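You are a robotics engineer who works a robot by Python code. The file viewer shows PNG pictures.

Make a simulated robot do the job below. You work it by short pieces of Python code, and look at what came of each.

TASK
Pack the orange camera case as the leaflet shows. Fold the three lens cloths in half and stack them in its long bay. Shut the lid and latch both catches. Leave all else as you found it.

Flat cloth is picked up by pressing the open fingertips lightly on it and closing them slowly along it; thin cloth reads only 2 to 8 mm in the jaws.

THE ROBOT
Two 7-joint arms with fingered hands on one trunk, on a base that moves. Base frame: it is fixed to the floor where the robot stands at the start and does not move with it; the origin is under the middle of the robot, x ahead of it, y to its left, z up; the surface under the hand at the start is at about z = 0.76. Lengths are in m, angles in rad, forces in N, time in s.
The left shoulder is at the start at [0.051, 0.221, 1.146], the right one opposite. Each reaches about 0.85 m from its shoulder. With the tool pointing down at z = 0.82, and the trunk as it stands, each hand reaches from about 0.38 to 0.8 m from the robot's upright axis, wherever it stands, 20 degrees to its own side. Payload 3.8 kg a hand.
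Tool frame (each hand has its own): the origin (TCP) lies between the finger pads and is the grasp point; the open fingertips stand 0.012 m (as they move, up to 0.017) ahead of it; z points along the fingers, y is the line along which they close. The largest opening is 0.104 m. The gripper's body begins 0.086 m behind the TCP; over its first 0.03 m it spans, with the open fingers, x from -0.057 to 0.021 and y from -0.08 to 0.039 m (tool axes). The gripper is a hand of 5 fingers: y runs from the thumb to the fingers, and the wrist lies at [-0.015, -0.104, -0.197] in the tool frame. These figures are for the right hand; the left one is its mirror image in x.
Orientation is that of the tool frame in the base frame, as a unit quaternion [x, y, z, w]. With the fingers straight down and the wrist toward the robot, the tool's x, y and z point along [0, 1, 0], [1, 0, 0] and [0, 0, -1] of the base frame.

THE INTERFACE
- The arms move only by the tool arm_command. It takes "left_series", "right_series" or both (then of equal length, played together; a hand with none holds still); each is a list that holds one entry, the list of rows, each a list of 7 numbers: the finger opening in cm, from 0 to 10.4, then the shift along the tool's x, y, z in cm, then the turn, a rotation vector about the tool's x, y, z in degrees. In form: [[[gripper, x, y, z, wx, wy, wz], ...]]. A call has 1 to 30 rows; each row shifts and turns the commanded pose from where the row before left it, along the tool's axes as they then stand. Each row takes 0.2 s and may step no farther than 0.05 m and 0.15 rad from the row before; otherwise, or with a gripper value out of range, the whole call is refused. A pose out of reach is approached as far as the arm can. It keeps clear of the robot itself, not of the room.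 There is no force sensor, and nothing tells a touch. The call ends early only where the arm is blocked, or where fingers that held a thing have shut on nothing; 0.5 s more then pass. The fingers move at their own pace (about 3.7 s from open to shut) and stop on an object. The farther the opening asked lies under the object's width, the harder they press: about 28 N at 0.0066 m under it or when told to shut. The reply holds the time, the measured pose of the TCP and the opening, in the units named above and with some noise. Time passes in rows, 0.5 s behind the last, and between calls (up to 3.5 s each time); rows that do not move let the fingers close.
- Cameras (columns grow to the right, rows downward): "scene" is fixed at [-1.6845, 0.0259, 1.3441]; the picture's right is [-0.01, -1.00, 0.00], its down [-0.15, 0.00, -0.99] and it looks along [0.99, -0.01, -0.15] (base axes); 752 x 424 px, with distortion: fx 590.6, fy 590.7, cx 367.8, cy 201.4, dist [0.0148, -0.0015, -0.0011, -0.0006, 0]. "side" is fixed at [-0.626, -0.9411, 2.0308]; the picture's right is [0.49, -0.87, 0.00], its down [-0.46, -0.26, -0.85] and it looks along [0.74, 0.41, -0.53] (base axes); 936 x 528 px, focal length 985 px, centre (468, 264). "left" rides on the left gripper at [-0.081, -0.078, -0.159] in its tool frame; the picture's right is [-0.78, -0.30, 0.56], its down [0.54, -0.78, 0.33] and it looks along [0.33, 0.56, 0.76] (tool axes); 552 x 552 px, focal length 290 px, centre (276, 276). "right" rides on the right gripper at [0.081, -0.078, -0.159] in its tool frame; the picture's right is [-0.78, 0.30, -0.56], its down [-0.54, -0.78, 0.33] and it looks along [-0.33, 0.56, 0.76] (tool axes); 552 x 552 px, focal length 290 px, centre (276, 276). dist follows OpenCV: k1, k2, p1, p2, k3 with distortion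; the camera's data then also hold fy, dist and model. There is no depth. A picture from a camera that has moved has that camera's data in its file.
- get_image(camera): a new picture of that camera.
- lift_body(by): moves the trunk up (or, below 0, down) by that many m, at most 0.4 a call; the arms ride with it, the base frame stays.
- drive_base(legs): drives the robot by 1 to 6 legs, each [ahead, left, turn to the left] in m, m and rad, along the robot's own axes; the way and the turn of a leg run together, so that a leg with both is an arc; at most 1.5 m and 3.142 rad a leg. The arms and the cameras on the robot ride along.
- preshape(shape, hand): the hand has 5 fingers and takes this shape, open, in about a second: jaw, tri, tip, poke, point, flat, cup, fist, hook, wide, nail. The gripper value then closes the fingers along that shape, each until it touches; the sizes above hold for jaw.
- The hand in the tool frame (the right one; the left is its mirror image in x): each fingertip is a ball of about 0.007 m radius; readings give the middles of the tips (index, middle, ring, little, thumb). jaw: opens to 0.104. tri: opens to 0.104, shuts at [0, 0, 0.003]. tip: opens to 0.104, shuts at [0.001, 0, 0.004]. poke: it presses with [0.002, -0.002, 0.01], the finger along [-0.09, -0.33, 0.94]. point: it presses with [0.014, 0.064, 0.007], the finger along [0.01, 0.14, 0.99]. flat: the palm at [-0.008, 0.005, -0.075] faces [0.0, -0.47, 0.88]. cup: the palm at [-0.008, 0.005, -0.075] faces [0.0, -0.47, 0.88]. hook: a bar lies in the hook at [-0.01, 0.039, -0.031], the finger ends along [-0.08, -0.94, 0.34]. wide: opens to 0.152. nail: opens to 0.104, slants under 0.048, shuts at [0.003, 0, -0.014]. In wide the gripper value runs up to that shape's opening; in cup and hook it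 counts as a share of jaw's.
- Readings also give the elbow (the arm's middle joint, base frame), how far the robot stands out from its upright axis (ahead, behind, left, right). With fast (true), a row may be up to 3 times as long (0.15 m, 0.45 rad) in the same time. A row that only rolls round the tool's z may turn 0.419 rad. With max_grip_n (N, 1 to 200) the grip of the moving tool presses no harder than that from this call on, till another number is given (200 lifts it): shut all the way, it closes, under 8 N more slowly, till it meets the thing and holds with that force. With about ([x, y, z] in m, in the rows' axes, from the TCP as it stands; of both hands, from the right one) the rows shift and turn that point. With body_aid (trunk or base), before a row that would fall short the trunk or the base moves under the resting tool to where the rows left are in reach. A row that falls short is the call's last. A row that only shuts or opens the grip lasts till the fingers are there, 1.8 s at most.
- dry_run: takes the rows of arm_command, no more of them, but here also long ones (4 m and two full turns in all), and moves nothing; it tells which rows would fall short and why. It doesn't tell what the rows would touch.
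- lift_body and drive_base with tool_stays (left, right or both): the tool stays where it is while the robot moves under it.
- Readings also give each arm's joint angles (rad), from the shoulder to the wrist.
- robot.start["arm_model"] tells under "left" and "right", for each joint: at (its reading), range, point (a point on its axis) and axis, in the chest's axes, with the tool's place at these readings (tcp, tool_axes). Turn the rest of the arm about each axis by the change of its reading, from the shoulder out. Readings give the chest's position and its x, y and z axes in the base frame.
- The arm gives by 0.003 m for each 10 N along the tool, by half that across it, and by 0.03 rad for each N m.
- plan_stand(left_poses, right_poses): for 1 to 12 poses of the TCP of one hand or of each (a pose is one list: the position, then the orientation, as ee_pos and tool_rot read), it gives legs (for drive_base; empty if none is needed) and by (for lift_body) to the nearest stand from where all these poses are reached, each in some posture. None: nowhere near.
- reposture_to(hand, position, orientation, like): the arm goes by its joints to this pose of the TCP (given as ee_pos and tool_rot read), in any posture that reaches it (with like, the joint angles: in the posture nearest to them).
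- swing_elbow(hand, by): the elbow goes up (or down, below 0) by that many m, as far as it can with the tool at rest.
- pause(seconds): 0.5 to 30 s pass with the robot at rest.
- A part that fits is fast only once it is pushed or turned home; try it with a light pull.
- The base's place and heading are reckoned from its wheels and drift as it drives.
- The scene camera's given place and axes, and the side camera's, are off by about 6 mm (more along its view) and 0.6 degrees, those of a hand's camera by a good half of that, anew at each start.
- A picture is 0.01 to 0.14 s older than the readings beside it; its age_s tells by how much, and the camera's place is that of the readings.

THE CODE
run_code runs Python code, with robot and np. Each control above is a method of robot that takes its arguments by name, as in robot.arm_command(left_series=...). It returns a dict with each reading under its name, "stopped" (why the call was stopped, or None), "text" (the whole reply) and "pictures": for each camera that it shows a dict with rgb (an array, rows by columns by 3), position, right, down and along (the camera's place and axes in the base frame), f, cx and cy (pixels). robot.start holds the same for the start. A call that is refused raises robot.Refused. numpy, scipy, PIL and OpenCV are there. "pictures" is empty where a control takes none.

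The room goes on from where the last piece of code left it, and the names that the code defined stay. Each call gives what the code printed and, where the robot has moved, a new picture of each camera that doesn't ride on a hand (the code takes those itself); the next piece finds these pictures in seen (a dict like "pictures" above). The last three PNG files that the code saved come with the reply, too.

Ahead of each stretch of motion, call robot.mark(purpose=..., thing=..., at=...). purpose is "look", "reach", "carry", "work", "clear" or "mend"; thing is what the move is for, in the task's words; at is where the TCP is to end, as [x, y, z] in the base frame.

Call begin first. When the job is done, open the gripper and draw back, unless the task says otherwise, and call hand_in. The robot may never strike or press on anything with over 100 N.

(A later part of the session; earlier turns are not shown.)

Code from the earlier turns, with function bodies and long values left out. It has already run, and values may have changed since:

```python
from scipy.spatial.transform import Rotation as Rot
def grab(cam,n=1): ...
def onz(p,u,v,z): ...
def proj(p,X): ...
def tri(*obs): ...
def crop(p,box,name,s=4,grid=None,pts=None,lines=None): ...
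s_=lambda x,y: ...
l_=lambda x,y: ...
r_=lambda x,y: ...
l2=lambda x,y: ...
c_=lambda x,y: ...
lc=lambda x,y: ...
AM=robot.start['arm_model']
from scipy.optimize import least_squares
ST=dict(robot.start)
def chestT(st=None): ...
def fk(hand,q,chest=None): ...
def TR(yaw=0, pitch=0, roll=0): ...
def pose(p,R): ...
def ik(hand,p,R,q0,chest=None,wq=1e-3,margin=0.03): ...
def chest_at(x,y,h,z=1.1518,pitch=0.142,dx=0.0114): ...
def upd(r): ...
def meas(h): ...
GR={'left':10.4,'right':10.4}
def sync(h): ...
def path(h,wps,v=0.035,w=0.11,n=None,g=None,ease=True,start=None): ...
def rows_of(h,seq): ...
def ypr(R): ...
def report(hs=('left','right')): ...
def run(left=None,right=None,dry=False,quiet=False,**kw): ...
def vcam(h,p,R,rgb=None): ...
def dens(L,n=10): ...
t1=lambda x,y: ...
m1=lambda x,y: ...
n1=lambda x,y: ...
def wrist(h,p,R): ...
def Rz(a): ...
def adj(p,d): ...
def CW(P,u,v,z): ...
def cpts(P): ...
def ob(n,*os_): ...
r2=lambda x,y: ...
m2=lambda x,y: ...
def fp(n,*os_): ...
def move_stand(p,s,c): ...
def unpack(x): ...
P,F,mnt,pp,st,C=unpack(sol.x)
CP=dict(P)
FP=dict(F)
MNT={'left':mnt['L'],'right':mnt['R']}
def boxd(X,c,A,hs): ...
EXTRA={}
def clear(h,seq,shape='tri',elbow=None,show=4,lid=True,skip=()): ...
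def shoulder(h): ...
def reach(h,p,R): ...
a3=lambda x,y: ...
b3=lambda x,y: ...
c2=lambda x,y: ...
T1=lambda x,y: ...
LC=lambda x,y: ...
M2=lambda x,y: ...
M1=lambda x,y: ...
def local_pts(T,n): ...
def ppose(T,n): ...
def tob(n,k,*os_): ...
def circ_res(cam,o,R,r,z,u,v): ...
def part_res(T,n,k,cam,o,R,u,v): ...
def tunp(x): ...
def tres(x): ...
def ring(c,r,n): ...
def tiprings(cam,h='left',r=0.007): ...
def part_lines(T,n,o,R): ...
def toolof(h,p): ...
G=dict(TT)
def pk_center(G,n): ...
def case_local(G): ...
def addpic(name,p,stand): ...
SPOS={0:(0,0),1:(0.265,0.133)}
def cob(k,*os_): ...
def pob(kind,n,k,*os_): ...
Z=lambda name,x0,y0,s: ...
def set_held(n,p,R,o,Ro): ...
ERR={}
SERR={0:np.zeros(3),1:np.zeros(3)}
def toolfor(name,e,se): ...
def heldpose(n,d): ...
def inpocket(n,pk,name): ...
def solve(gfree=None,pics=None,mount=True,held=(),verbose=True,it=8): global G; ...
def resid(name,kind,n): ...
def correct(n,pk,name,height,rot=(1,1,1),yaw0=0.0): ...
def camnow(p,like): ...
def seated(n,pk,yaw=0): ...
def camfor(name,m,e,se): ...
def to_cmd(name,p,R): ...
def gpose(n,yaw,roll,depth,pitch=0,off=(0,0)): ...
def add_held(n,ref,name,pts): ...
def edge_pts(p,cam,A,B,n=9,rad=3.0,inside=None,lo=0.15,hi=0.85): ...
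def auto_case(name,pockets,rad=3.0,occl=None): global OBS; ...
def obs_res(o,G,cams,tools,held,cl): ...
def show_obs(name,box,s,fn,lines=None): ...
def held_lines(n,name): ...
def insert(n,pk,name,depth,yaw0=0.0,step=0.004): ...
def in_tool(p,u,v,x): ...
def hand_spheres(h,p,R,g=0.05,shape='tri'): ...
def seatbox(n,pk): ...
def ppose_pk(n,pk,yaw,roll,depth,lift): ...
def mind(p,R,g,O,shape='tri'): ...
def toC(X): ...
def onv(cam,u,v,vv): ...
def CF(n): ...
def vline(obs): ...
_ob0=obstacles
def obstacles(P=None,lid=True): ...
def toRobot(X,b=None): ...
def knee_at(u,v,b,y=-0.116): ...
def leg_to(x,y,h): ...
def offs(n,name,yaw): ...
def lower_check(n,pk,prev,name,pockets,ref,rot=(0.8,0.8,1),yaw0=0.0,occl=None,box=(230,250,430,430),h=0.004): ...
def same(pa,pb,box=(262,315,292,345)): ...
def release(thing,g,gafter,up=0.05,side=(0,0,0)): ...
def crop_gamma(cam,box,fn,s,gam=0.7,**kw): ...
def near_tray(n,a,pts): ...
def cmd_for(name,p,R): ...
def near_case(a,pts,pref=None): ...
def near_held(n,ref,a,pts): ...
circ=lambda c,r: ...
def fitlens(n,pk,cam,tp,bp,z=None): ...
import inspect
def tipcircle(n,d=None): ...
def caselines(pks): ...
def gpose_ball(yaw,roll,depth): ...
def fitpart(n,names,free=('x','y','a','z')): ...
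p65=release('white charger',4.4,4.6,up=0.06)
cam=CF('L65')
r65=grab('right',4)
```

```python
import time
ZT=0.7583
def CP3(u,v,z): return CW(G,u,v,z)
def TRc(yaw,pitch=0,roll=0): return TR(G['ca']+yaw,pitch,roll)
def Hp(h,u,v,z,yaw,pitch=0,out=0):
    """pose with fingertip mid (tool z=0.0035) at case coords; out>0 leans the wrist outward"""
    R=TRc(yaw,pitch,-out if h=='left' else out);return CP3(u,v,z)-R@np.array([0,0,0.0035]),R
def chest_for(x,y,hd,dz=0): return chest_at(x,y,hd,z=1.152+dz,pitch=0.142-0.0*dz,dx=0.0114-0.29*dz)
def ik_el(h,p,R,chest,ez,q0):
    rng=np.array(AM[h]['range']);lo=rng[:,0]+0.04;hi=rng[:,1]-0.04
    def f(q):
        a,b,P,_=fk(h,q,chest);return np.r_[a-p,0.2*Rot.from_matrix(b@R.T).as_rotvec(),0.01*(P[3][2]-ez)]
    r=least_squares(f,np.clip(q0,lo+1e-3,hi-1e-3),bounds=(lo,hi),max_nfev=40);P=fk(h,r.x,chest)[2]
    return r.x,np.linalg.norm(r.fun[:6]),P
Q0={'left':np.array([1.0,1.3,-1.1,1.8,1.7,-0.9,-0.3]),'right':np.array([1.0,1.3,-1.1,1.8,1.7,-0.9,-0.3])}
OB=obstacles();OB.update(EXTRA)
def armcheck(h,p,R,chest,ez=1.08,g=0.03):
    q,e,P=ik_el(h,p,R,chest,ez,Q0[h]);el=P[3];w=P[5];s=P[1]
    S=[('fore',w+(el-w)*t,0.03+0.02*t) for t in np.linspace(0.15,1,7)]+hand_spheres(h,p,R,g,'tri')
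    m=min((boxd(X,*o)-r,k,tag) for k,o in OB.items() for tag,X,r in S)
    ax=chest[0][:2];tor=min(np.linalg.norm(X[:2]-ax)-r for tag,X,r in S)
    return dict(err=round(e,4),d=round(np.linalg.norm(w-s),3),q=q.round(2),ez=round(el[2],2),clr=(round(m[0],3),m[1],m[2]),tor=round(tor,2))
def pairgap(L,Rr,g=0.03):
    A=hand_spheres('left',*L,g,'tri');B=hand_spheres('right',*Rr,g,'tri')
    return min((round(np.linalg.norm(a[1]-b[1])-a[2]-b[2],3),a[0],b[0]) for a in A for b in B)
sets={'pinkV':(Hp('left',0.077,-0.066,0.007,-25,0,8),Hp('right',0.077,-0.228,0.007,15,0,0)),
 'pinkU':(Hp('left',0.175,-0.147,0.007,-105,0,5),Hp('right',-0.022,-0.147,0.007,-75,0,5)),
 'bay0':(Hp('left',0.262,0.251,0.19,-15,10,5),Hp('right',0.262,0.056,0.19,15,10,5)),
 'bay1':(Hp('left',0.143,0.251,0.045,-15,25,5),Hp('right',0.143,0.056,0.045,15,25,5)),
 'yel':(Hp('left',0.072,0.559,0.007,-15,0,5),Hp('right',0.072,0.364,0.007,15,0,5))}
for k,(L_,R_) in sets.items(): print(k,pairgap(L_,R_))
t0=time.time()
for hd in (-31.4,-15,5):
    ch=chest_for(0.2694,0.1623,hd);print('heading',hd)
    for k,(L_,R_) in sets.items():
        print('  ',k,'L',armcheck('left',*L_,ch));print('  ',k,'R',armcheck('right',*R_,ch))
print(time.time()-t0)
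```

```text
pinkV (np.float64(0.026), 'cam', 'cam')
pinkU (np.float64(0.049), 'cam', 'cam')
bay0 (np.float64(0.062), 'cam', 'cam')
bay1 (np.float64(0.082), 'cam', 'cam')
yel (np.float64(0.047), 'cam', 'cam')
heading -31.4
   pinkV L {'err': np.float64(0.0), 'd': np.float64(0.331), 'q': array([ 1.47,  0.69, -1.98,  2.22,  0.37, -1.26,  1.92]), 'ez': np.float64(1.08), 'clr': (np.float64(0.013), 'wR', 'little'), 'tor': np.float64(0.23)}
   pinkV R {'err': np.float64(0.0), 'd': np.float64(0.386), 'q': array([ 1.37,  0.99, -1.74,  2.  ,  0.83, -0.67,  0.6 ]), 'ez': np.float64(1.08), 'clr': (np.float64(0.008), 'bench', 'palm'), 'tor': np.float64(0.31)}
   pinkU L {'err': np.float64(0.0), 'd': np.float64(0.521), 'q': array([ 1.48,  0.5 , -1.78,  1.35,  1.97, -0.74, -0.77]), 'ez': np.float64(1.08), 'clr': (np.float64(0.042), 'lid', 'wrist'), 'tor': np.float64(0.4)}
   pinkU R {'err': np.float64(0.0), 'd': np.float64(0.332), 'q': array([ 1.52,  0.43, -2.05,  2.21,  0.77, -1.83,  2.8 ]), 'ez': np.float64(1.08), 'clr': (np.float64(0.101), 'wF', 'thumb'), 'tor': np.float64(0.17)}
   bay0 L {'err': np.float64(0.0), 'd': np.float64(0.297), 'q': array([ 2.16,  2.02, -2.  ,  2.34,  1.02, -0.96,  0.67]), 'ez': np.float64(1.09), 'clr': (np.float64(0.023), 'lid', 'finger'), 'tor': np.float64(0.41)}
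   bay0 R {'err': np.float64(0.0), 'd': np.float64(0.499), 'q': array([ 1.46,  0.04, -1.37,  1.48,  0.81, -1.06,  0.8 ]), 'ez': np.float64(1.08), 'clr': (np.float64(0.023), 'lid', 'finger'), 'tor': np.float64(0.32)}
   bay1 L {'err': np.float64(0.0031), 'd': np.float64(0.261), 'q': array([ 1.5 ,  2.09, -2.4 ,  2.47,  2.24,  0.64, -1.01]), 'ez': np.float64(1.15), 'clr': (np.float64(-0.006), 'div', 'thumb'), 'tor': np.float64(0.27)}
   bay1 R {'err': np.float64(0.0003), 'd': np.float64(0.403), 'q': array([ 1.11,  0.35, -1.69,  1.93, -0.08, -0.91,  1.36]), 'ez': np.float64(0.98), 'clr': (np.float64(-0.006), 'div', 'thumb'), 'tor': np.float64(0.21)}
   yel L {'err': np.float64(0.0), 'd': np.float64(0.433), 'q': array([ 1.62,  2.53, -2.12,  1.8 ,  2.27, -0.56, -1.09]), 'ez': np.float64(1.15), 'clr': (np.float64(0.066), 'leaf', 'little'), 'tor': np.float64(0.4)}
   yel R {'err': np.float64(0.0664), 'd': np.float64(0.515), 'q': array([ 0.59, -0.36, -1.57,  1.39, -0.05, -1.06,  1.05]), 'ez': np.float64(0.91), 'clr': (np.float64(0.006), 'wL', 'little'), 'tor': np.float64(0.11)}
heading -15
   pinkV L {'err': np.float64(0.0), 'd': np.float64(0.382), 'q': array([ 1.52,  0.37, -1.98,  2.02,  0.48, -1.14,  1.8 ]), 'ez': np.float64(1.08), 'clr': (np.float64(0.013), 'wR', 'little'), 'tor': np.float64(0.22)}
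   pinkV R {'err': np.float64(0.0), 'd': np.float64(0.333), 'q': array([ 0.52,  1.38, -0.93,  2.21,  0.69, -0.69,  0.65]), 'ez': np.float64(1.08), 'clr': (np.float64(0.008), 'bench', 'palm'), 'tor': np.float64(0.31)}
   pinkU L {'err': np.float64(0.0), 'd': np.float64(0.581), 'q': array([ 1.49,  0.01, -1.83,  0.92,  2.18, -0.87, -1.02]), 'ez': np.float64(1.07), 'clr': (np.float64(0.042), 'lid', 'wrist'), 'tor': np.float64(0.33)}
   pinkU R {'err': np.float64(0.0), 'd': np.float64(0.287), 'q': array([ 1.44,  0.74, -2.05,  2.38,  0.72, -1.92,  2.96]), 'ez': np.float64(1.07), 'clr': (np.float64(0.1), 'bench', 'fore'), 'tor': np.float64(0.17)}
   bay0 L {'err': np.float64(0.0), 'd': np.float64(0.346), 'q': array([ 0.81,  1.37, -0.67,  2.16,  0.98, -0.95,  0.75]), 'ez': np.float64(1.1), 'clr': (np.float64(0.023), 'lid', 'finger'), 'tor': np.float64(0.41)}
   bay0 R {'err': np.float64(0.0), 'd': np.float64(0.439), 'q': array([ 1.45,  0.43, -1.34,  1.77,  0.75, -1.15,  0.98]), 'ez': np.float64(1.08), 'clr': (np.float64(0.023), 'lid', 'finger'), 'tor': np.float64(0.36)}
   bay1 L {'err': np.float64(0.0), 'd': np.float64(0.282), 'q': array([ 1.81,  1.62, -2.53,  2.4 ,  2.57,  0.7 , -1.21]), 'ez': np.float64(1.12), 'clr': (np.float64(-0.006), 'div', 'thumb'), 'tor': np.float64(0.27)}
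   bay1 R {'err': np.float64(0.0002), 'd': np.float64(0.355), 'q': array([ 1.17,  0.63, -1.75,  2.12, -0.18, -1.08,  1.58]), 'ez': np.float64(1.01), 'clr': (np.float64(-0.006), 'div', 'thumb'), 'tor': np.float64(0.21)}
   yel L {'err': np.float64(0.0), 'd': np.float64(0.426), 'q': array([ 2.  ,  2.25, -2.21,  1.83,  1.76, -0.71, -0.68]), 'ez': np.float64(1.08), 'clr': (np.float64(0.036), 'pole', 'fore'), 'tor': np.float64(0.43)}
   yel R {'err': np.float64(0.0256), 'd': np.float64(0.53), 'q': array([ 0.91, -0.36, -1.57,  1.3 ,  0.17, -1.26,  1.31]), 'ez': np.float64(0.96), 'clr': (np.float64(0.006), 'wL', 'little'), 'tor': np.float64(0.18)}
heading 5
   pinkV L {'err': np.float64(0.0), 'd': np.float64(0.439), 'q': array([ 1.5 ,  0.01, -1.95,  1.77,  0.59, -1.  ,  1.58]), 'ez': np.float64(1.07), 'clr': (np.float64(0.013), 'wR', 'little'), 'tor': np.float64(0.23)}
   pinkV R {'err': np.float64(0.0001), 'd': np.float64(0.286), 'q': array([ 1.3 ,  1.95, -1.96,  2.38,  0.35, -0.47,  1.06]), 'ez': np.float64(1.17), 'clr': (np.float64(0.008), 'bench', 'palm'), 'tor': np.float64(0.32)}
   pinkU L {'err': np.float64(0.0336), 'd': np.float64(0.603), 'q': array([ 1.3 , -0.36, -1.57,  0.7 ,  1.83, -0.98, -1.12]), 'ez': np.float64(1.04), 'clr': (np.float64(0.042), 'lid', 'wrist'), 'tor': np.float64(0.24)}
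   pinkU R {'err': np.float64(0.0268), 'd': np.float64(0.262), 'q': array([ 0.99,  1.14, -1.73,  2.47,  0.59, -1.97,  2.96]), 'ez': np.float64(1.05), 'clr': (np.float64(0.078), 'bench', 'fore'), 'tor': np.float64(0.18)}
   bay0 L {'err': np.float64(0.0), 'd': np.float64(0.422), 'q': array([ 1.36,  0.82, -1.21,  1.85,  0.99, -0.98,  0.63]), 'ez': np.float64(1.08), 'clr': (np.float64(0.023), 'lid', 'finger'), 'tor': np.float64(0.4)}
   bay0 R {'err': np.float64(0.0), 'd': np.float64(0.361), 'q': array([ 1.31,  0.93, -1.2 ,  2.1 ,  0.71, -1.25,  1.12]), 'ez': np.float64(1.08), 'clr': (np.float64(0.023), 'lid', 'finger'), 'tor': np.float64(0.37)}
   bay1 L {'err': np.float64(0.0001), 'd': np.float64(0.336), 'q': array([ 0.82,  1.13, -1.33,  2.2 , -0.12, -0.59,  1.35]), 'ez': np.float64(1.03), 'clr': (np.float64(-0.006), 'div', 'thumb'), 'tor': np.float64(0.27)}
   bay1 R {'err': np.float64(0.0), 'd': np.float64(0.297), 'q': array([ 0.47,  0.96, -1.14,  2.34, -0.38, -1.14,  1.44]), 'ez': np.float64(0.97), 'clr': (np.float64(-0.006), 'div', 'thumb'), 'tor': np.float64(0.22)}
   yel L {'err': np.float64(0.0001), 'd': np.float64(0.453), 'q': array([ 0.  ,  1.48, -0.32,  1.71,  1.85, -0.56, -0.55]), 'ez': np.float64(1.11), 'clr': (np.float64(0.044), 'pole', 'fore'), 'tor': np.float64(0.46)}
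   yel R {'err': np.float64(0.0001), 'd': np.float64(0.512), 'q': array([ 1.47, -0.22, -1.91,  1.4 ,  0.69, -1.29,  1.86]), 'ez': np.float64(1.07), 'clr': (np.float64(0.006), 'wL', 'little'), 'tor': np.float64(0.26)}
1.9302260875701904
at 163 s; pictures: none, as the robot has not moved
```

```python
cR=adj(r65,MNT['right']);print(cR['position'],toC(cR['position']))
cL=CF('L65')
bench=[[CP3(u,-0.305,0.899-ZT) for u in np.linspace(-0.096,0.52,12)]]
def quad(c): return [CP3(u,v,0.001) for u,v in c+c[:1]]
PK=[(0.203,-0.028),(0.200,-0.274),(-0.049,-0.269),(-0.047,-0.015)];TL=[(0.230,-0.023),(0.478,-0.028),(0.472,-0.273),(0.228,-0.267)]
crop_gamma(cR,(0,100,300,552),'a.png',2.4,0.9,grid=20,lines=bench+[quad(PK),quad(TL)])
crop_gamma(cL,(0,0,400,330),'b.png',2.6,0.9,grid=20,lines=bench+[quad(PK),quad(TL)])
def drypair(Ls,Rs,g=4.5):
    Ls=[(a,b,g) for a,b in Ls];Rs=[(a,b,g) for a,b in Rs]
    r=robot.dry_run(left_series=[rows_of('left',Ls)],right_series=[rows_of('right',Rs)]);return r['text']
for yl,ol,yr in [(-35,8,5),(-25,8,5),(-20,0,5),(-10,0,0)]:
    L1_=Hp('left',0.077,-0.068,0.12,yl,0,ol);L2_=Hp('left',0.077,-0.068,0.007,yl,0,ol)
    R1_=Hp('right',0.077,-0.222,0.12,yr,0,0);R2_=Hp('right',0.077,-0.222,0.007,yr,0,0)
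    print(yl,ol,yr,pairgap(L2_,R2_),drypair([L1_,L2_],[R1_,R2_])[:600],'\n')
```

```text
[ 0.5086 -0.121   1.1817] [-0.024  -0.1877  0.4234]
-35 8 5 (np.float64(0.02), 'cam', 'cam') every row is in reach
left fingertips at the last pose, as now bent (base frame): [[0.638, -0.04, 0.767], [0.649, -0.027, 0.764], [0.637, 0.016, 0.82], [0.645, 0.026, 0.826], [0.598, 0.006, 0.767]]
right fingertips at the last pose, as now bent (base frame): [[0.663, -0.161, 0.765], [0.664, -0.178, 0.764], [0.663, -0.195, 0.768], [0.661, -0.21, 0.787], [0.546, -0.165, 0.766]] 

-25 8 5 (np.float64(0.002), 'cam', 'cam') left hand would fall short: row 1 (row 1: joint 4 at its end (1 is at the shoulder); short by 0.14 m and 0.855 rad; another posture of the arm reaches the last pose; with body_aid the robot looks for a place from which the rows are in reach)
left fingertips at the last pose, as now bent (base frame): [[0.642, -0.037, 0.767], [0.651, -0.022, 0.764], [0.632, 0.018, 0.82], [0.638, 0.03, 0.826], [0.594, 0.002, 0.767]]
right fingertips at the last pose, as now bent (base frame): [[0.663, -0.161, 0.765], [0.664, -0.178, 0.764], [0.663, -0.195, 0.768], [0.661, -0.21, 0.787], [0.546, -0.165, 0.766]] 

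-20 0 5 (np.float64(-0.028), 'cam', 'cam') left hand would fall short: row 1, 2 (row 1: joint 4 at its end (1 is at the shoulder); short by 0.156 m and 1.012 rad; another posture of the arm reaches the last pose; with body_aid the robot looks for a place from which the rows are in reach)
left fingertips at the last pose, as now bent (base frame): [[0.644, -0.035, 0.766], [0.652, -0.019, 0.766], [0.626, 0.012, 0.825], [0.63, 0.023, 0.832], [0.593, 0.0, 0.767]]
right fingertips at the last pose, as now bent (base frame): [[0.663, -0.161, 0.765], [0.664, -0.178, 0.764], [0.663, -0.195, 0.768], [0.661, -0.21, 0.787], [0.546, -0.165, 0.766] 

-10 0 0 (np.float64(-0.047), 'cam', 'cam') left hand would fall short: row 1, 2 (row 1: joint 4 at its end (1 is at the shoulder); short by 0.158 m and 1.187 rad; another posture of the arm reaches the last pose; with body_aid the robot looks for a place from which the rows are in reach)
left fingertips at the last pose, as now bent (base frame): [[0.647, -0.031, 0.766], [0.652, -0.013, 0.766], [0.621, 0.012, 0.825], [0.623, 0.024, 0.832], [0.591, -0.005, 0.767]]
right fingertips at the last pose, as now bent (base frame): [[0.663, -0.166, 0.765], [0.662, -0.183, 0.764], [0.661, -0.2, 0.768], [0.657, -0.215, 0.787], [0.546, -0.16, 0.76
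at 163 s; pictures: scene, side, a.png, b.png
```

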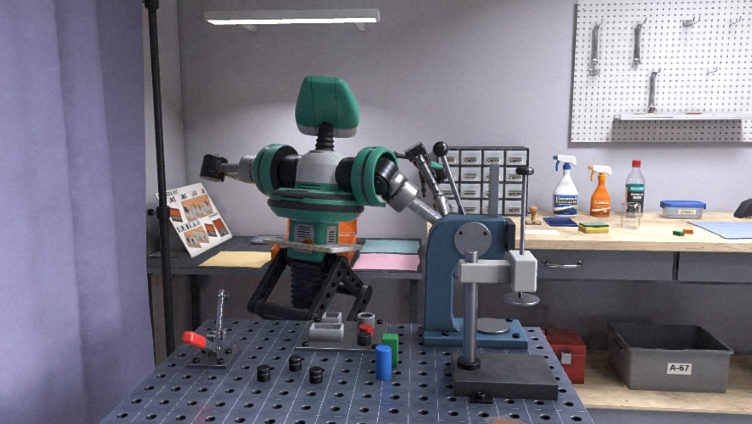

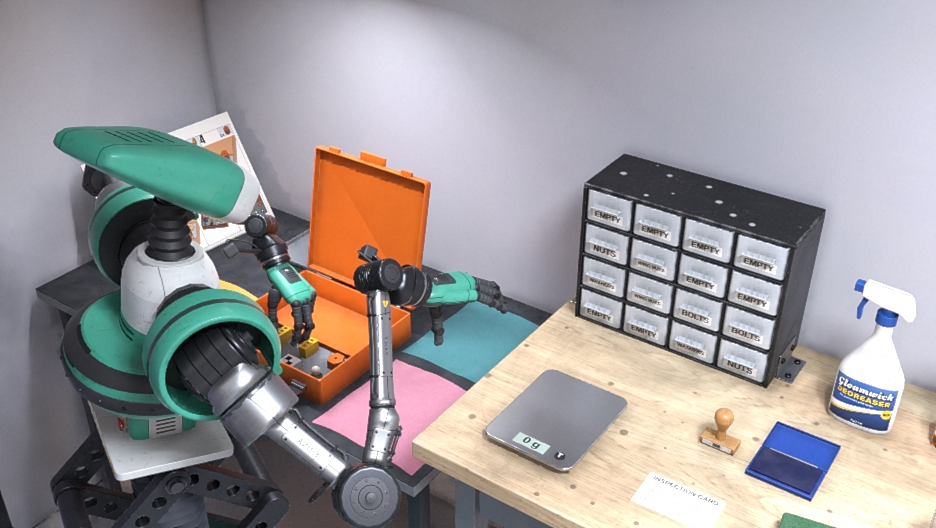

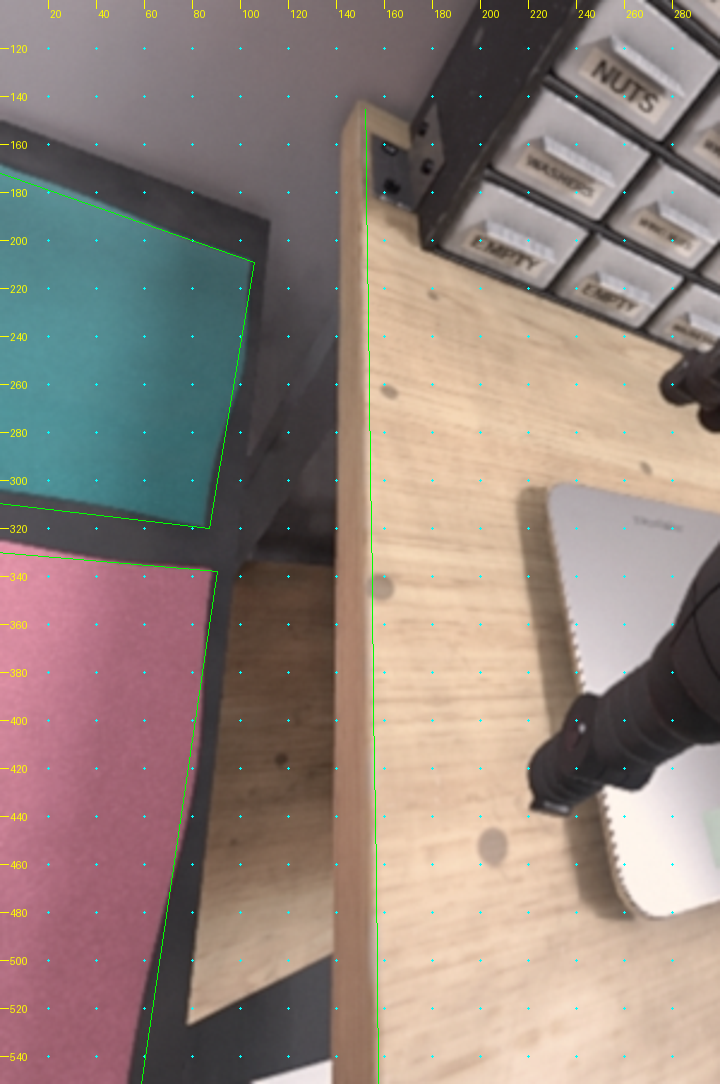

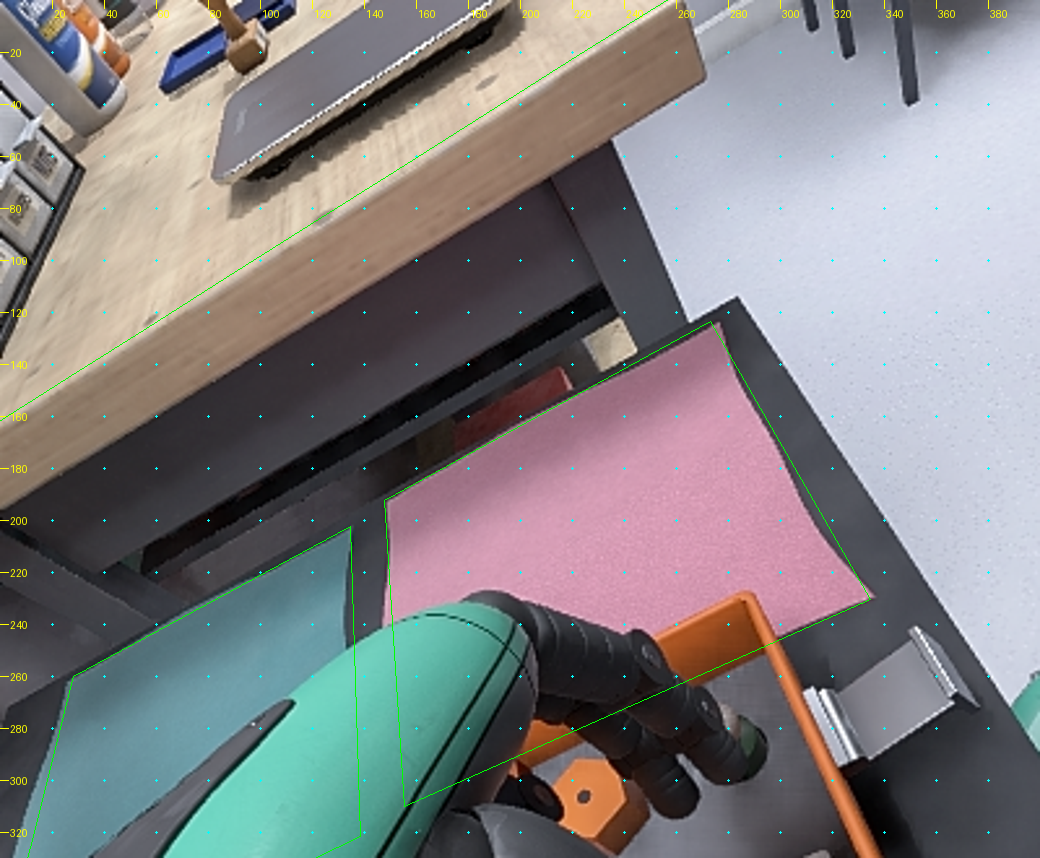

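```python
sync('right')
def short(t): return ' | '.join(l for l in t.split('\n') if 'fingertips' not in l)
def dry2(Ls,Rs):
    kw={}
    if Ls and Rs:
        N=max(len(Ls),len(Rs));Ls=list(Ls)+[Ls[-1]]*(N-len(Ls));Rs=list(Rs)+[Rs[-1]]*(N-len(Rs))
    if Ls: kw['left_series']=[rows_of('left',[(s[0],s[1],4.5) for s in Ls])]
    if Rs: kw['right_series']=[rows_of('right',[(s[0],s[1],4.5) for s in Rs])]
    return short(robot.dry_run(**kw)['text'])
for yw,o in [(5,6),(10,4)]:
    Lp=lambda z:Hp('left',0.175,-0.147,z,-90-yw,0,o);Rp_=lambda z,u=-0.022:Hp('right',u,-0.147,z,-90+yw,0,o)
    print(pairgap(Lp(0.007),Rp_(0.007)))
    Ls=[Hp('left',0.10,0.05,0.13,-92,0,10),Hp('left',0.17,-0.1,0.1,-90-yw,0,o),Lp(0.05),Lp(0.007),Lp(0.1),Lp(0.2)]
    Rs=[Hp('right',0.02,-0.23,0.24,-45,10,0),Hp('right',-0.02,-0.16,0.13,-75,0,o),Rp_(0.05),Rp_(0.007),Rp_(0.1),Rp_(0.2)]
    print(yw,o,dry2(Ls,Rs))
    print('teal',dry2(None,Rs[:3]+[Rp_(0.05,0.1),Rp_(0.05,0.255),Rp_(0.007,0.255),Rp_(0.01,0.1),Rp_(0.01)]))
for hd in (-31.4,-40):
  ch=chest_for(0.2694,0.1623,hd)
  for ez in (0.98,1.08,1.18):
    for z in (0.007,0.2): print(hd,ez,z,armcheck('right',*Hp('right',-0.022,-0.147,z,-85,0,6),ch,ez))
```

```text
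(np.float64(0.02), 'cam', 'cam')
5 6 every row is in reach
teal every row is in reach
(np.float64(0.025), 'cam', 'cam')
10 4 every row is in reach
teal every row is in reach
-31.4 0.98 0.007 {'err': np.float64(0.0), 'd': np.float64(0.346), 'q': array([ 1.36,  0.45, -1.9 ,  2.16,  0.76, -1.97,  2.86]), 'ez': np.float64(1.04), 'clr': (np.float64(0.088), 'bench', 'fore'), 'tor': np.float64(0.18)}
-31.4 0.98 0.2 {'err': np.float64(0.0), 'd': np.float64(0.294), 'q': array([ 2.  ,  0.46, -1.74,  2.36,  1.48, -1.97,  2.91]), 'ez': np.float64(1.22), 'clr': (np.float64(0.142), 'bench', 'finger'), 'tor': np.float64(0.18)}
-31.4 1.08 0.007 {'err': np.float64(0.0), 'd': np.float64(0.346), 'q': array([ 1.51,  0.39, -2.02,  2.16,  0.88, -1.87,  2.96]), 'ez': np.float64(1.08), 'clr': (np.float64(0.097), 'wF', 'palm'), 'tor': np.float64(0.18)}
-31.4 1.08 0.2 {'err': np.float64(0.0), 'd': np.float64(0.294), 'q': array([ 2.  ,  0.46, -1.74,  2.36,  1.48, -1.97,  2.91]), 'ez': np.float64(1.22), 'clr': (np.float64(0.142), 'bench', 'finger'), 'tor': np.float64(0.18)}
-31.4 1.18 0.007 {'err': np.float64(0.0), 'd': np.float64(0.346), 'q': array([ 1.51,  0.39, -2.02,  2.16,  0.88, -1.87,  2.96]), 'ez': np.float64(1.08), 'clr': (np.float64(0.097), 'wF', 'palm'), 'tor': np.float64(0.18)}
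-31.4 1.18 0.2 {'err': np.float64(0.0), 'd': np.float64(0.294), 'q': array([ 2.  ,  0.46, -1.74,  2.36,  1.48, -1.97,  2.91]), 'ez': np.float64(1.22), 'clr': (np.float64(0.142), 'bench', 'finger'), 'tor': np.float64(0.18)}
-40 0.98 0.007 {'err': np.float64(0.0), 'd': np.float64(0.37), 'q': array([ 1.32,  0.32, -1.86,  2.07,  0.69, -1.97,  2.72]), 'ez': np.float64(1.03), 'clr': (np.float64(0.093), 'bench', 'fore'), 'tor': np.float64(0.18)}
-40 0.98 0.2 {'err': np.float64(0.0), 'd': np.float64(0.321), 'q': array([ 1.95,  0.32, -1.7 ,  2.25,  1.41, -1.97,  2.8 ]), 'ez': np.float64(1.21), 'clr': (np.float64(0.142), 'bench', 'finger'), 'tor': np.float64(0.18)}
-40 1.08 0.007 {'err': np.float64(0.0), 'd': np.float64(0.37), 'q': array([ 1.52,  0.25, -2.01,  2.07,  0.87, -1.83,  2.86]), 'ez': np.float64(1.08), 'clr': (np.float64(0.097), 'wF', 'palm'), 'tor': np.float64(0.18)}
-40 1.08 0.2 {'err': np.float64(0.0), 'd': np.float64(0.321), 'q': array([ 1.95,  0.32, -1.7 ,  2.25,  1.41, -1.97,  2.8 ]), 'ez': np.float64(1.21), 'clr': (np.float64(0.142), 'bench', 'finger'), 'tor': np.float64(0.18)}
-40 1.18 0.007 {'err': np.float64(0.0), 'd': np.float64(0.37), 'q': array([ 1.64,  0.19, -2.1 ,  2.07,  0.97, -1.74,  2.94]), 'ez': np.float64(1.11), 'clr': (np.float64(0.097), 'wF', 'palm'), 'tor': np.float64(0.18)}
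-40 1.18 0.2 {'err': np.float64(0.0), 'd': np.float64(0.321), 'q': array([ 1.95,  0.32, -1.7 ,  2.25,  1.41, -1.97,  2.8 ]), 'ez': np.float64(1.21), 'clr': (np.float64(0.142), 'bench', 'finger'), 'tor': np.float64(0.18)}
at 163 s; pictures: scene, side
```

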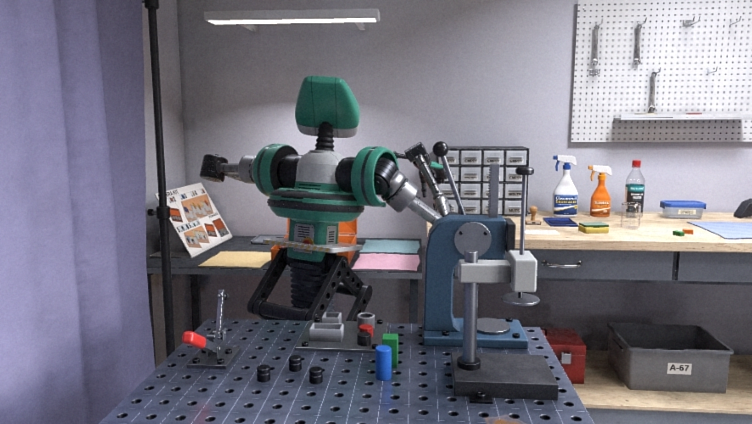

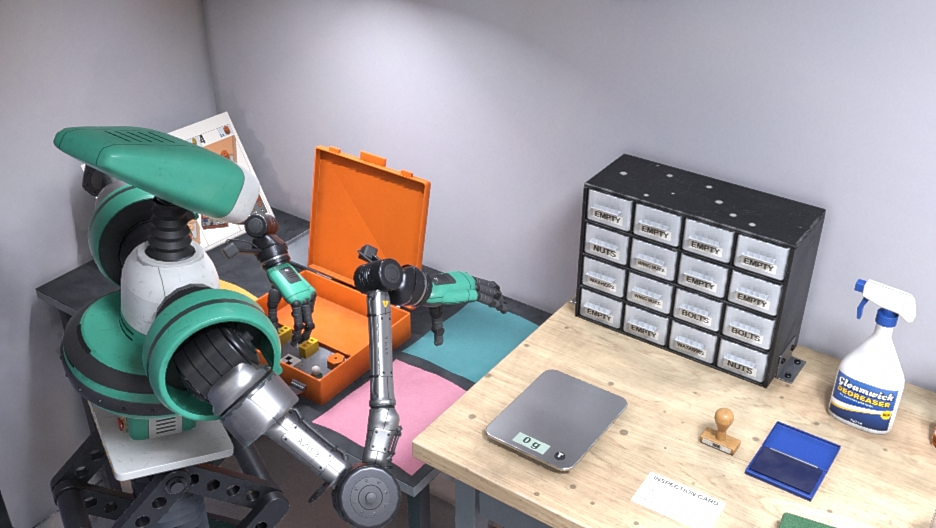

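```python
def best(h,pose_,ch):
    out=None
    for ez in (1.0,1.12,1.22):
        a=armcheck(h,*pose_,ch,ez);rng=np.array(AM[h]['range']);mg=min((a['q']-rng[:,0]).min(),(rng[:,1]-a['q']).min())
        sc=mg-50*a['err']
        if out is None or sc>out[0]: out=(round(sc,2),a['d'],a['q'][5],a['q'][6],a['ez'])
    return tuple(float(x) for x in out)
P={'pR':('right',Hp('right',-0.022,-0.147,0.007,-82,0,5)),'pR1':('right',Hp('right',-0.0,-0.147,0.13,-72,0,5)),'pL':('left',Hp('left',0.175,-0.147,0.007,-95,0,6)),
 'tR':('right',Hp('right',0.255,-0.147,0.007,-82,0,5)),'b1L':('left',Hp('left',0.172,0.251,0.025,-5,20,6)),'b0L':('left',Hp('left',0.262,0.251,0.19,-5,5,6)),'bmL':('left',Hp('left',0.25,0.251,0.09,-5,12,6))}
for hd in (-31.4,-25,-18):
  for dz in (0,0.05):
    ch=chest_for(0.2694,0.1623,hd,dz);print(hd,dz,{k:best(h,p_,ch) for k,(h,p_) in P.items()})
```

```text
-31.4 0 {'pR': (0.07, 0.344, -1.83, 2.93, 1.09), 'pR1': (0.17, 0.299, -1.71, 2.76, 1.22), 'pL': (0.92, 0.506, -0.95, -0.47, 1.0), 'tR': (0.23, 0.588, -1.68, 1.95, 1.0), 'b1L': (0.07, 0.272, -0.98, 2.3, 1.18), 'b0L': (0.17, 0.299, -0.79, 1.16, 1.22), 'bmL': (0.16, 0.294, -0.72, 1.54, 1.16)}
-31.4 0.05 {'pR': (0.17, 0.381, -1.84, 2.79, 1.08), 'pR1': (0.26, 0.323, -1.72, 2.73, 1.22), 'pL': (0.83, 0.539, -0.64, -0.65, 1.1), 'tR': (0.08, 0.616, -1.44, 1.96, 1.06), 'b1L': (0.25, 0.318, -0.97, 2.28, 1.18), 'b0L': (0.24, 0.316, -0.81, 1.2, 1.22), 'bmL': (0.28, 0.329, -0.69, 1.88, 1.22)}
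-25 0 {'pR': (0.04, 0.326, -1.9, 2.96, 1.07), 'pR1': (0.09, 0.277, -1.74, 2.83, 1.22), 'pL': (0.76, 0.53, -0.96, -0.54, 1.01), 'tR': (0.42, 0.565, -1.52, 2.32, 1.09), 'b1L': (0.11, 0.282, -0.91, 2.09, 1.14), 'b0L': (0.24, 0.317, -1.02, 1.02, 1.14), 'bmL': (0.22, 0.31, -0.77, 1.45, 1.14)}
-25 0.05 {'pR': (0.04, 0.364, -1.78, 2.96, 1.11), 'pR1': (0.19, 0.303, -1.75, 2.8, 1.22), 'pL': (0.66, 0.562, -0.64, -0.79, 1.11), 'tR': (0.31, 0.595, -1.42, 2.25, 1.1), 'b1L': (0.25, 0.329, 0.95, -0.93, 1.17), 'b0L': (0.31, 0.336, -0.84, 1.19, 1.22), 'bmL': (0.35, 0.345, -0.72, 1.64, 1.18)}
-18 0 {'pR': (-7.58, 0.261, 1.12, 0.2, 1.17), 'pR1': (-0.25, 0.261, -1.74, 2.91, 1.23), 'pL': (0.55, 0.556, -1.02, -0.65, 1.0), 'tR': (0.49, 0.54, -1.48, 2.45, 1.12), 'b1L': (0.16, 0.297, -0.88, 1.95, 1.12), 'b0L': (0.33, 0.34, -1.09, 0.99, 1.12), 'bmL': (0.29, 0.331, -0.81, 1.39, 1.12)}
-18 0.05 {'pR': (0.1, 0.346, -1.91, 2.9, 1.07), 'pR1': (0.1, 0.28, -1.82, 2.86, 1.21), 'pL': (0.46, 0.586, -0.74, -0.89, 1.09), 'tR': (0.53, 0.571, -1.48, 2.35, 1.11), 'b1L': (0.16, 0.343, 0.87, -1.1, 1.14), 'b0L': (0.4, 0.359, -0.9, 1.13, 1.19), 'bmL': (0.43, 0.366, -0.78, 1.33, 1.12)}
at 163 s; pictures: none, as the robot has not moved
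```

```python
HP=dict(left=dict(yaw=-5,out=6.5),right=dict(yaw=7,out=5))
def pair(u,v,z,th,ph=0,s=0.0975,corr=None):
    A=Rz(G['ca']+th);B=A@Rot.from_euler('y',-ph,degrees=True).as_matrix();out=[]
    for h,sg in (('left',1),('right',-1)):
        R=B@TR(HP[h]['yaw'],0,-sg*HP[h]['out']);X=CP3(u,v,z)+A@np.array([0,sg*s,0])
        if corr: X=X+corr[h]
        out.append((X-R@np.array([0,0,0.0035]),R))
    return out
W=[(0.0765,-0.147,0.05,-90),(0.0765,-0.147,0.007,-90),(0.08,-0.147,0.12,-88),(0.11,-0.11,0.195,-72),(0.14,-0.045,0.205,-52),(0.175,0.02,0.205,-33),(0.21,0.075,0.2,-18),(0.24,0.13,0.2,-6),(0.258,0.1537,0.175,0),(0.262,0.1537,0.115,0,4),(0.245,0.1537,0.075,0,10),(0.21,0.1537,0.04,0,17),(0.172,0.1537,0.022,0,20),(0.16,0.1537,0.1,0,5)]
PP=[pair(*w) for w in W]
Ls=[Hp('left',0.10,0.05,0.13,-92,0,10),Hp('left',0.17,-0.1,0.1,-95,0,6)]+[p[0] for p in PP]
Rs=[Hp('right',0.02,-0.23,0.24,-45,10,0),Hp('right',-0.02,-0.16,0.13,-75,0,5)]+[p[1] for p in PP]
print([reach('left',*p) for p in Ls]);print([reach('right',*p) for p in Rs]);print([pairgap(a,b)[0] for a,b in zip(Ls,Rs)])
clear('left',[(a,b,2.5) for a,b in Ls],show=6);clear('right',[(a,b,2.5) for a,b in Rs],show=6)
print(dry2(Ls,Rs))
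```

```text
[0.325, 0.45, 0.494, 0.508, 0.476, 0.426, 0.364, 0.324, 0.309, 0.307, 0.312, 0.313, 0.299, 0.284, 0.273, 0.223]
[0.254, 0.281, 0.325, 0.346, 0.3, 0.298, 0.322, 0.369, 0.429, 0.489, 0.524, 0.521, 0.499, 0.468, 0.442, 0.428]
[np.float64(0.186), np.float64(0.045), np.float64(0.02), np.float64(0.02), np.float64(0.02), np.float64(0.02), np.float64(0.02), np.float64(0.02), np.float64(0.02), np.float64(0.02), np.float64(0.02), np.float64(0.02), np.float64(0.02), np.float64(0.02), np.float64(0.02), np.float64(0.02)]
clear: [('div', np.float64(0.0), 'thumb', 14), ('lid', np.float64(0.006), 'finger', 11), ('wL', np.float64(0.007), 'little', 14), ('blue', np.float64(0.007), 'thumb', 14), ('wB', np.float64(0.015), 'finger', 12), ('blk', np.float64(0.042), 'palm', 14)]
clear: [('div', np.float64(0.001), 'thumb', 14), ('lid', np.float64(0.005), 'finger', 11), ('hex', np.float64(0.009), 'thumb', 14), ('wR', np.float64(0.009), 'little', 14), ('wB', np.float64(0.015), 'finger', 12), ('grn', np.float64(0.042), 'palm', 14)]
left hand would fall short: row 16 (row 16: joint 4 at its end (1 is at the shoulder); short by 0.055 m and 0.192 rad; the last pose is in reach with the trunk moved by 0.05 m; with body_aid the robot looks for a place from which the rows are in reach)
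at 163 s; pictures: scene, side
```

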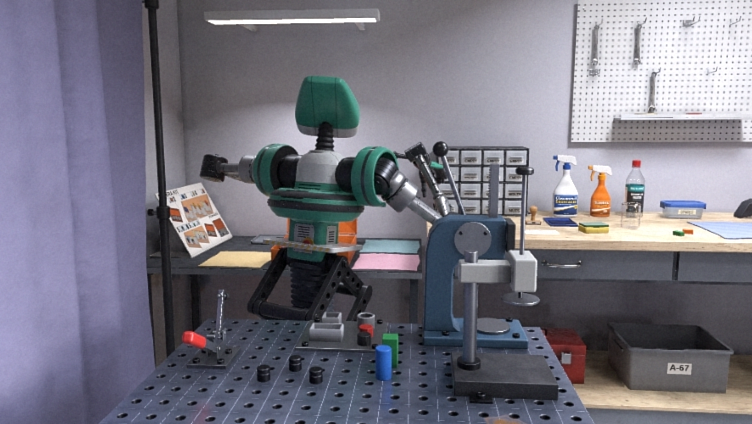

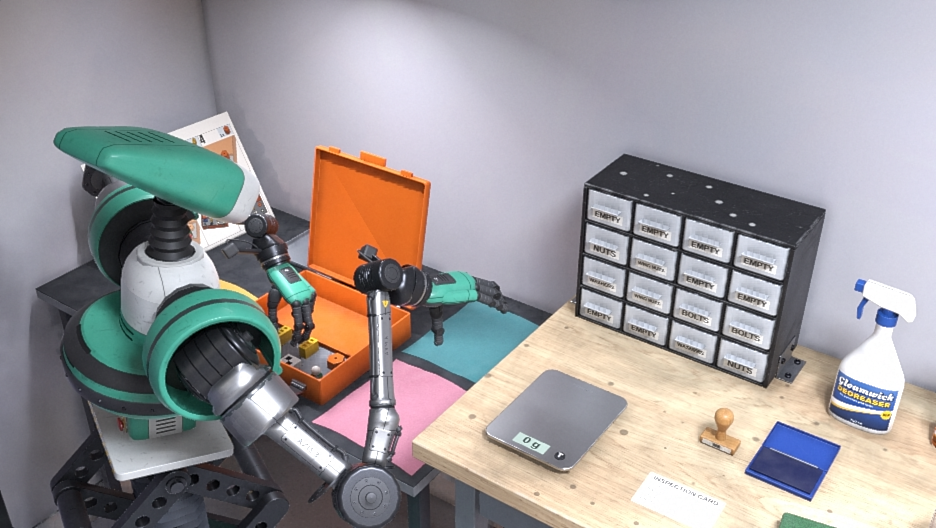

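```python
S_=0.095
PL,PR_=pair(0.0765,-0.146,0.045,-90,s=S_)
robot.mark(purpose='reach',thing='pink lens cloth',at=pair(0.0765,-0.146,0.007,-90,s=S_)[0][0].tolist())
upd(robot.lift_body(by=0.035));upd(robot.preshape(shape='tri',hand='right'));sync('left');sync('right');GR['right']=10.4
report();print(shoulder('left'),shoulder('right'))
sR=path('right',[Hp('right',0.035,-0.22,0.25,-45,10,0),Hp('right',-0.005,-0.155,0.13,-76,0,5),PR_],v=0.035,w=0.11,g=4.5)
sL=path('left',[Hp('left',0.10,0.03,0.145,-92,0,10),Hp('left',0.165,-0.11,0.11,-95,0,7),PL],n=len(sR),g=4.5)
print(len(sR),[pairgap(a[:2],b[:2],0.06)[0] for a,b in zip(sL,sR)])
clear('left',sL);clear('right',[(a,b,8) for a,b,c in sR],elbow=(0.25,-0.27,1.05))
print([reach('right',a,b) for a,b,c in sR])
run(sL,sR,dry=True)
```

```text
left pos [0.6016 0.1757 0.8999] ypr [-95.8   0.2 -14.5] err [0. 0. 0.] [0. 0. 0.] grip 0.0442 q [ 0.83  1.63 -1.1   2.4   1.88 -0.78 -0.52] elbow [0.5841, 0.574, 1.1861]
right pos [ 0.5763 -0.2578  1.095 ] ypr [-31.1  20.1  -0.2] err [0. 0. 0.] [0. 0. 0.] grip 0.1023 q [ 0.65  0.62 -0.21  2.4   0.44 -1.75  0.58] elbow [0.232, -0.265, 0.992]
t 164.7 base [0.2694, 0.1623, -0.548] chest [0.2702, 0.1627, 1.1877] stopped None
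[0.4187 0.3311 1.1838] [ 0.1892 -0.0469  1.1838]
13 [np.float64(0.301), np.float64(0.252), np.float64(0.209), np.float64(0.163), np.float64(0.124), np.float64(0.089), np.float64(0.06), np.float64(0.039), np.float64(0.026), np.float64(0.017), np.float64(0.014), np.float64(0.015), np.float64(0.015)]
clear: [('lid', np.float64(0.058), 'wrist', 12), ('wR', np.float64(0.069), 'thumb', 6), ('grn', np.float64(0.078), 'finger', 0), ('wF', np.float64(0.082), 'finger', 0)]
clear: [('wF', np.float64(0.086), 'thumb', 12), ('wR', np.float64(0.086), 'thumb', 12), ('bench', np.float64(0.091), 'finger', 7), ('grn', np.float64(0.122), 'thumb', 12)]
[0.274, 0.268, 0.268, 0.274, 0.28, 0.285, 0.292, 0.299, 0.309, 0.319, 0.333, 0.347, 0.353]
DRY 13 rows: every row is in reach
at 165 s; pictures: scene, side
```

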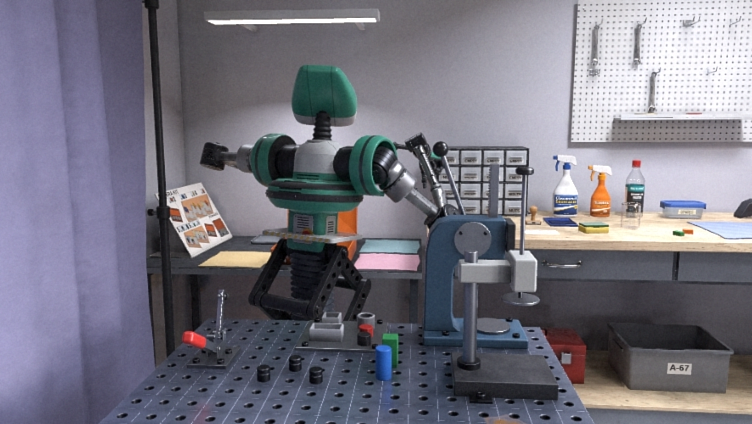

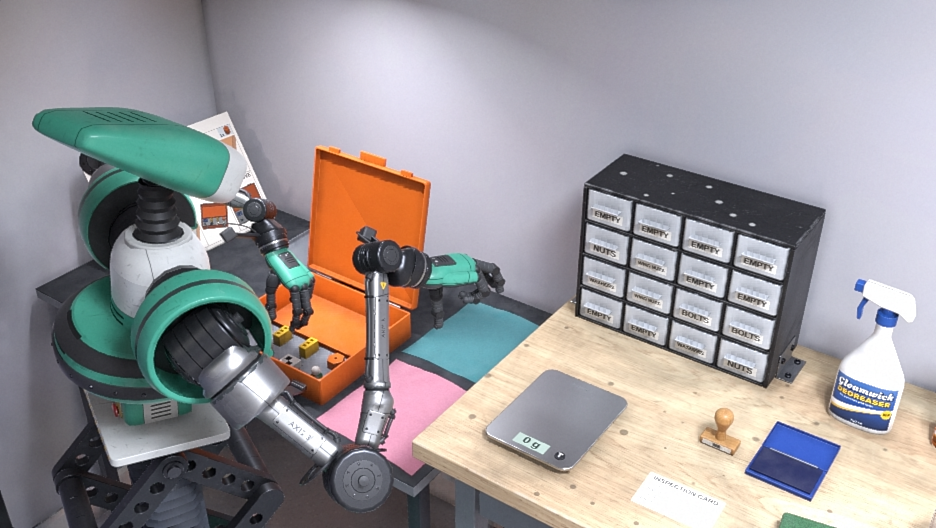

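```python
HP=dict(left=dict(yaw=-6,out=7),right=dict(yaw=8,out=5.5))
PL,PR_=pair(0.0765,-0.146,0.045,-90,s=S_)
sR=path('right',[Hp('right',0.035,-0.22,0.25,-45,10,0),Hp('right',-0.008,-0.155,0.13,-76,0,5),PR_],v=0.035,w=0.11,g=4.5)
sL=path('left',[Hp('left',0.10,0.03,0.145,-92,0,10),Hp('left',0.17,-0.11,0.11,-96,0,7),PL],n=len(sR),g=4.5)
run(sL,sR)
l66=grab('left',4);r66=grab('right',4)
def camL(p): return camnow(p,'L43')
def camR(p): return adj(p,MNT['right'])
def tipsW(h):
    p,R=meas(h);return [p+R@np.array(t) for t in np.array(ST[h+'_fingertips'])[[0,1,4]]]
crop_gamma(camL(l66),(0,0,552,552),'a.png',1.8,0.8,grid=40,lines=[quad(PK)],pts=tipsW('left')+tipsW('right'))
crop_gamma(camR(r66),(0,0,552,552),'b.png',1.8,0.9,grid=40,lines=[quad(PK)],pts=tipsW('left')+tipsW('right'))
```

```text
NOTE ["left joints allow a turn about the tool's z of: [1.047, -2.967]", "right joints allow a turn about the tool's z of: [0.175, -2.269]"]
left pos [ 0.7076 -0.1004  0.8062] ypr [-101.8   -0.1   -7. ] err [-0.2 -0.7 -0.5] [ 0.1 -0.  -0.1] grip 0.0442 q [ 1.05  0.48 -1.2   1.36  1.44 -0.99 -0.53] elbow [0.6701, 0.3061, 1.035]
right pos [ 0.5186 -0.079   0.8067] ypr [-87.5   0.    5.6] err [ 0.5  1.1 -0.1] [ 0.   0.1 -0.4] grip 0.0445 q [ 1.43  0.43 -1.97  2.14  0.81 -1.88  2.84] elbow [0.3662, -0.2672, 1.106]
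t 168.0 base [0.2694, 0.1624, -0.548] chest [0.2702, 0.1629, 1.1883] stopped None
at 168 s; pictures: scene, side, a.png, b.png
```

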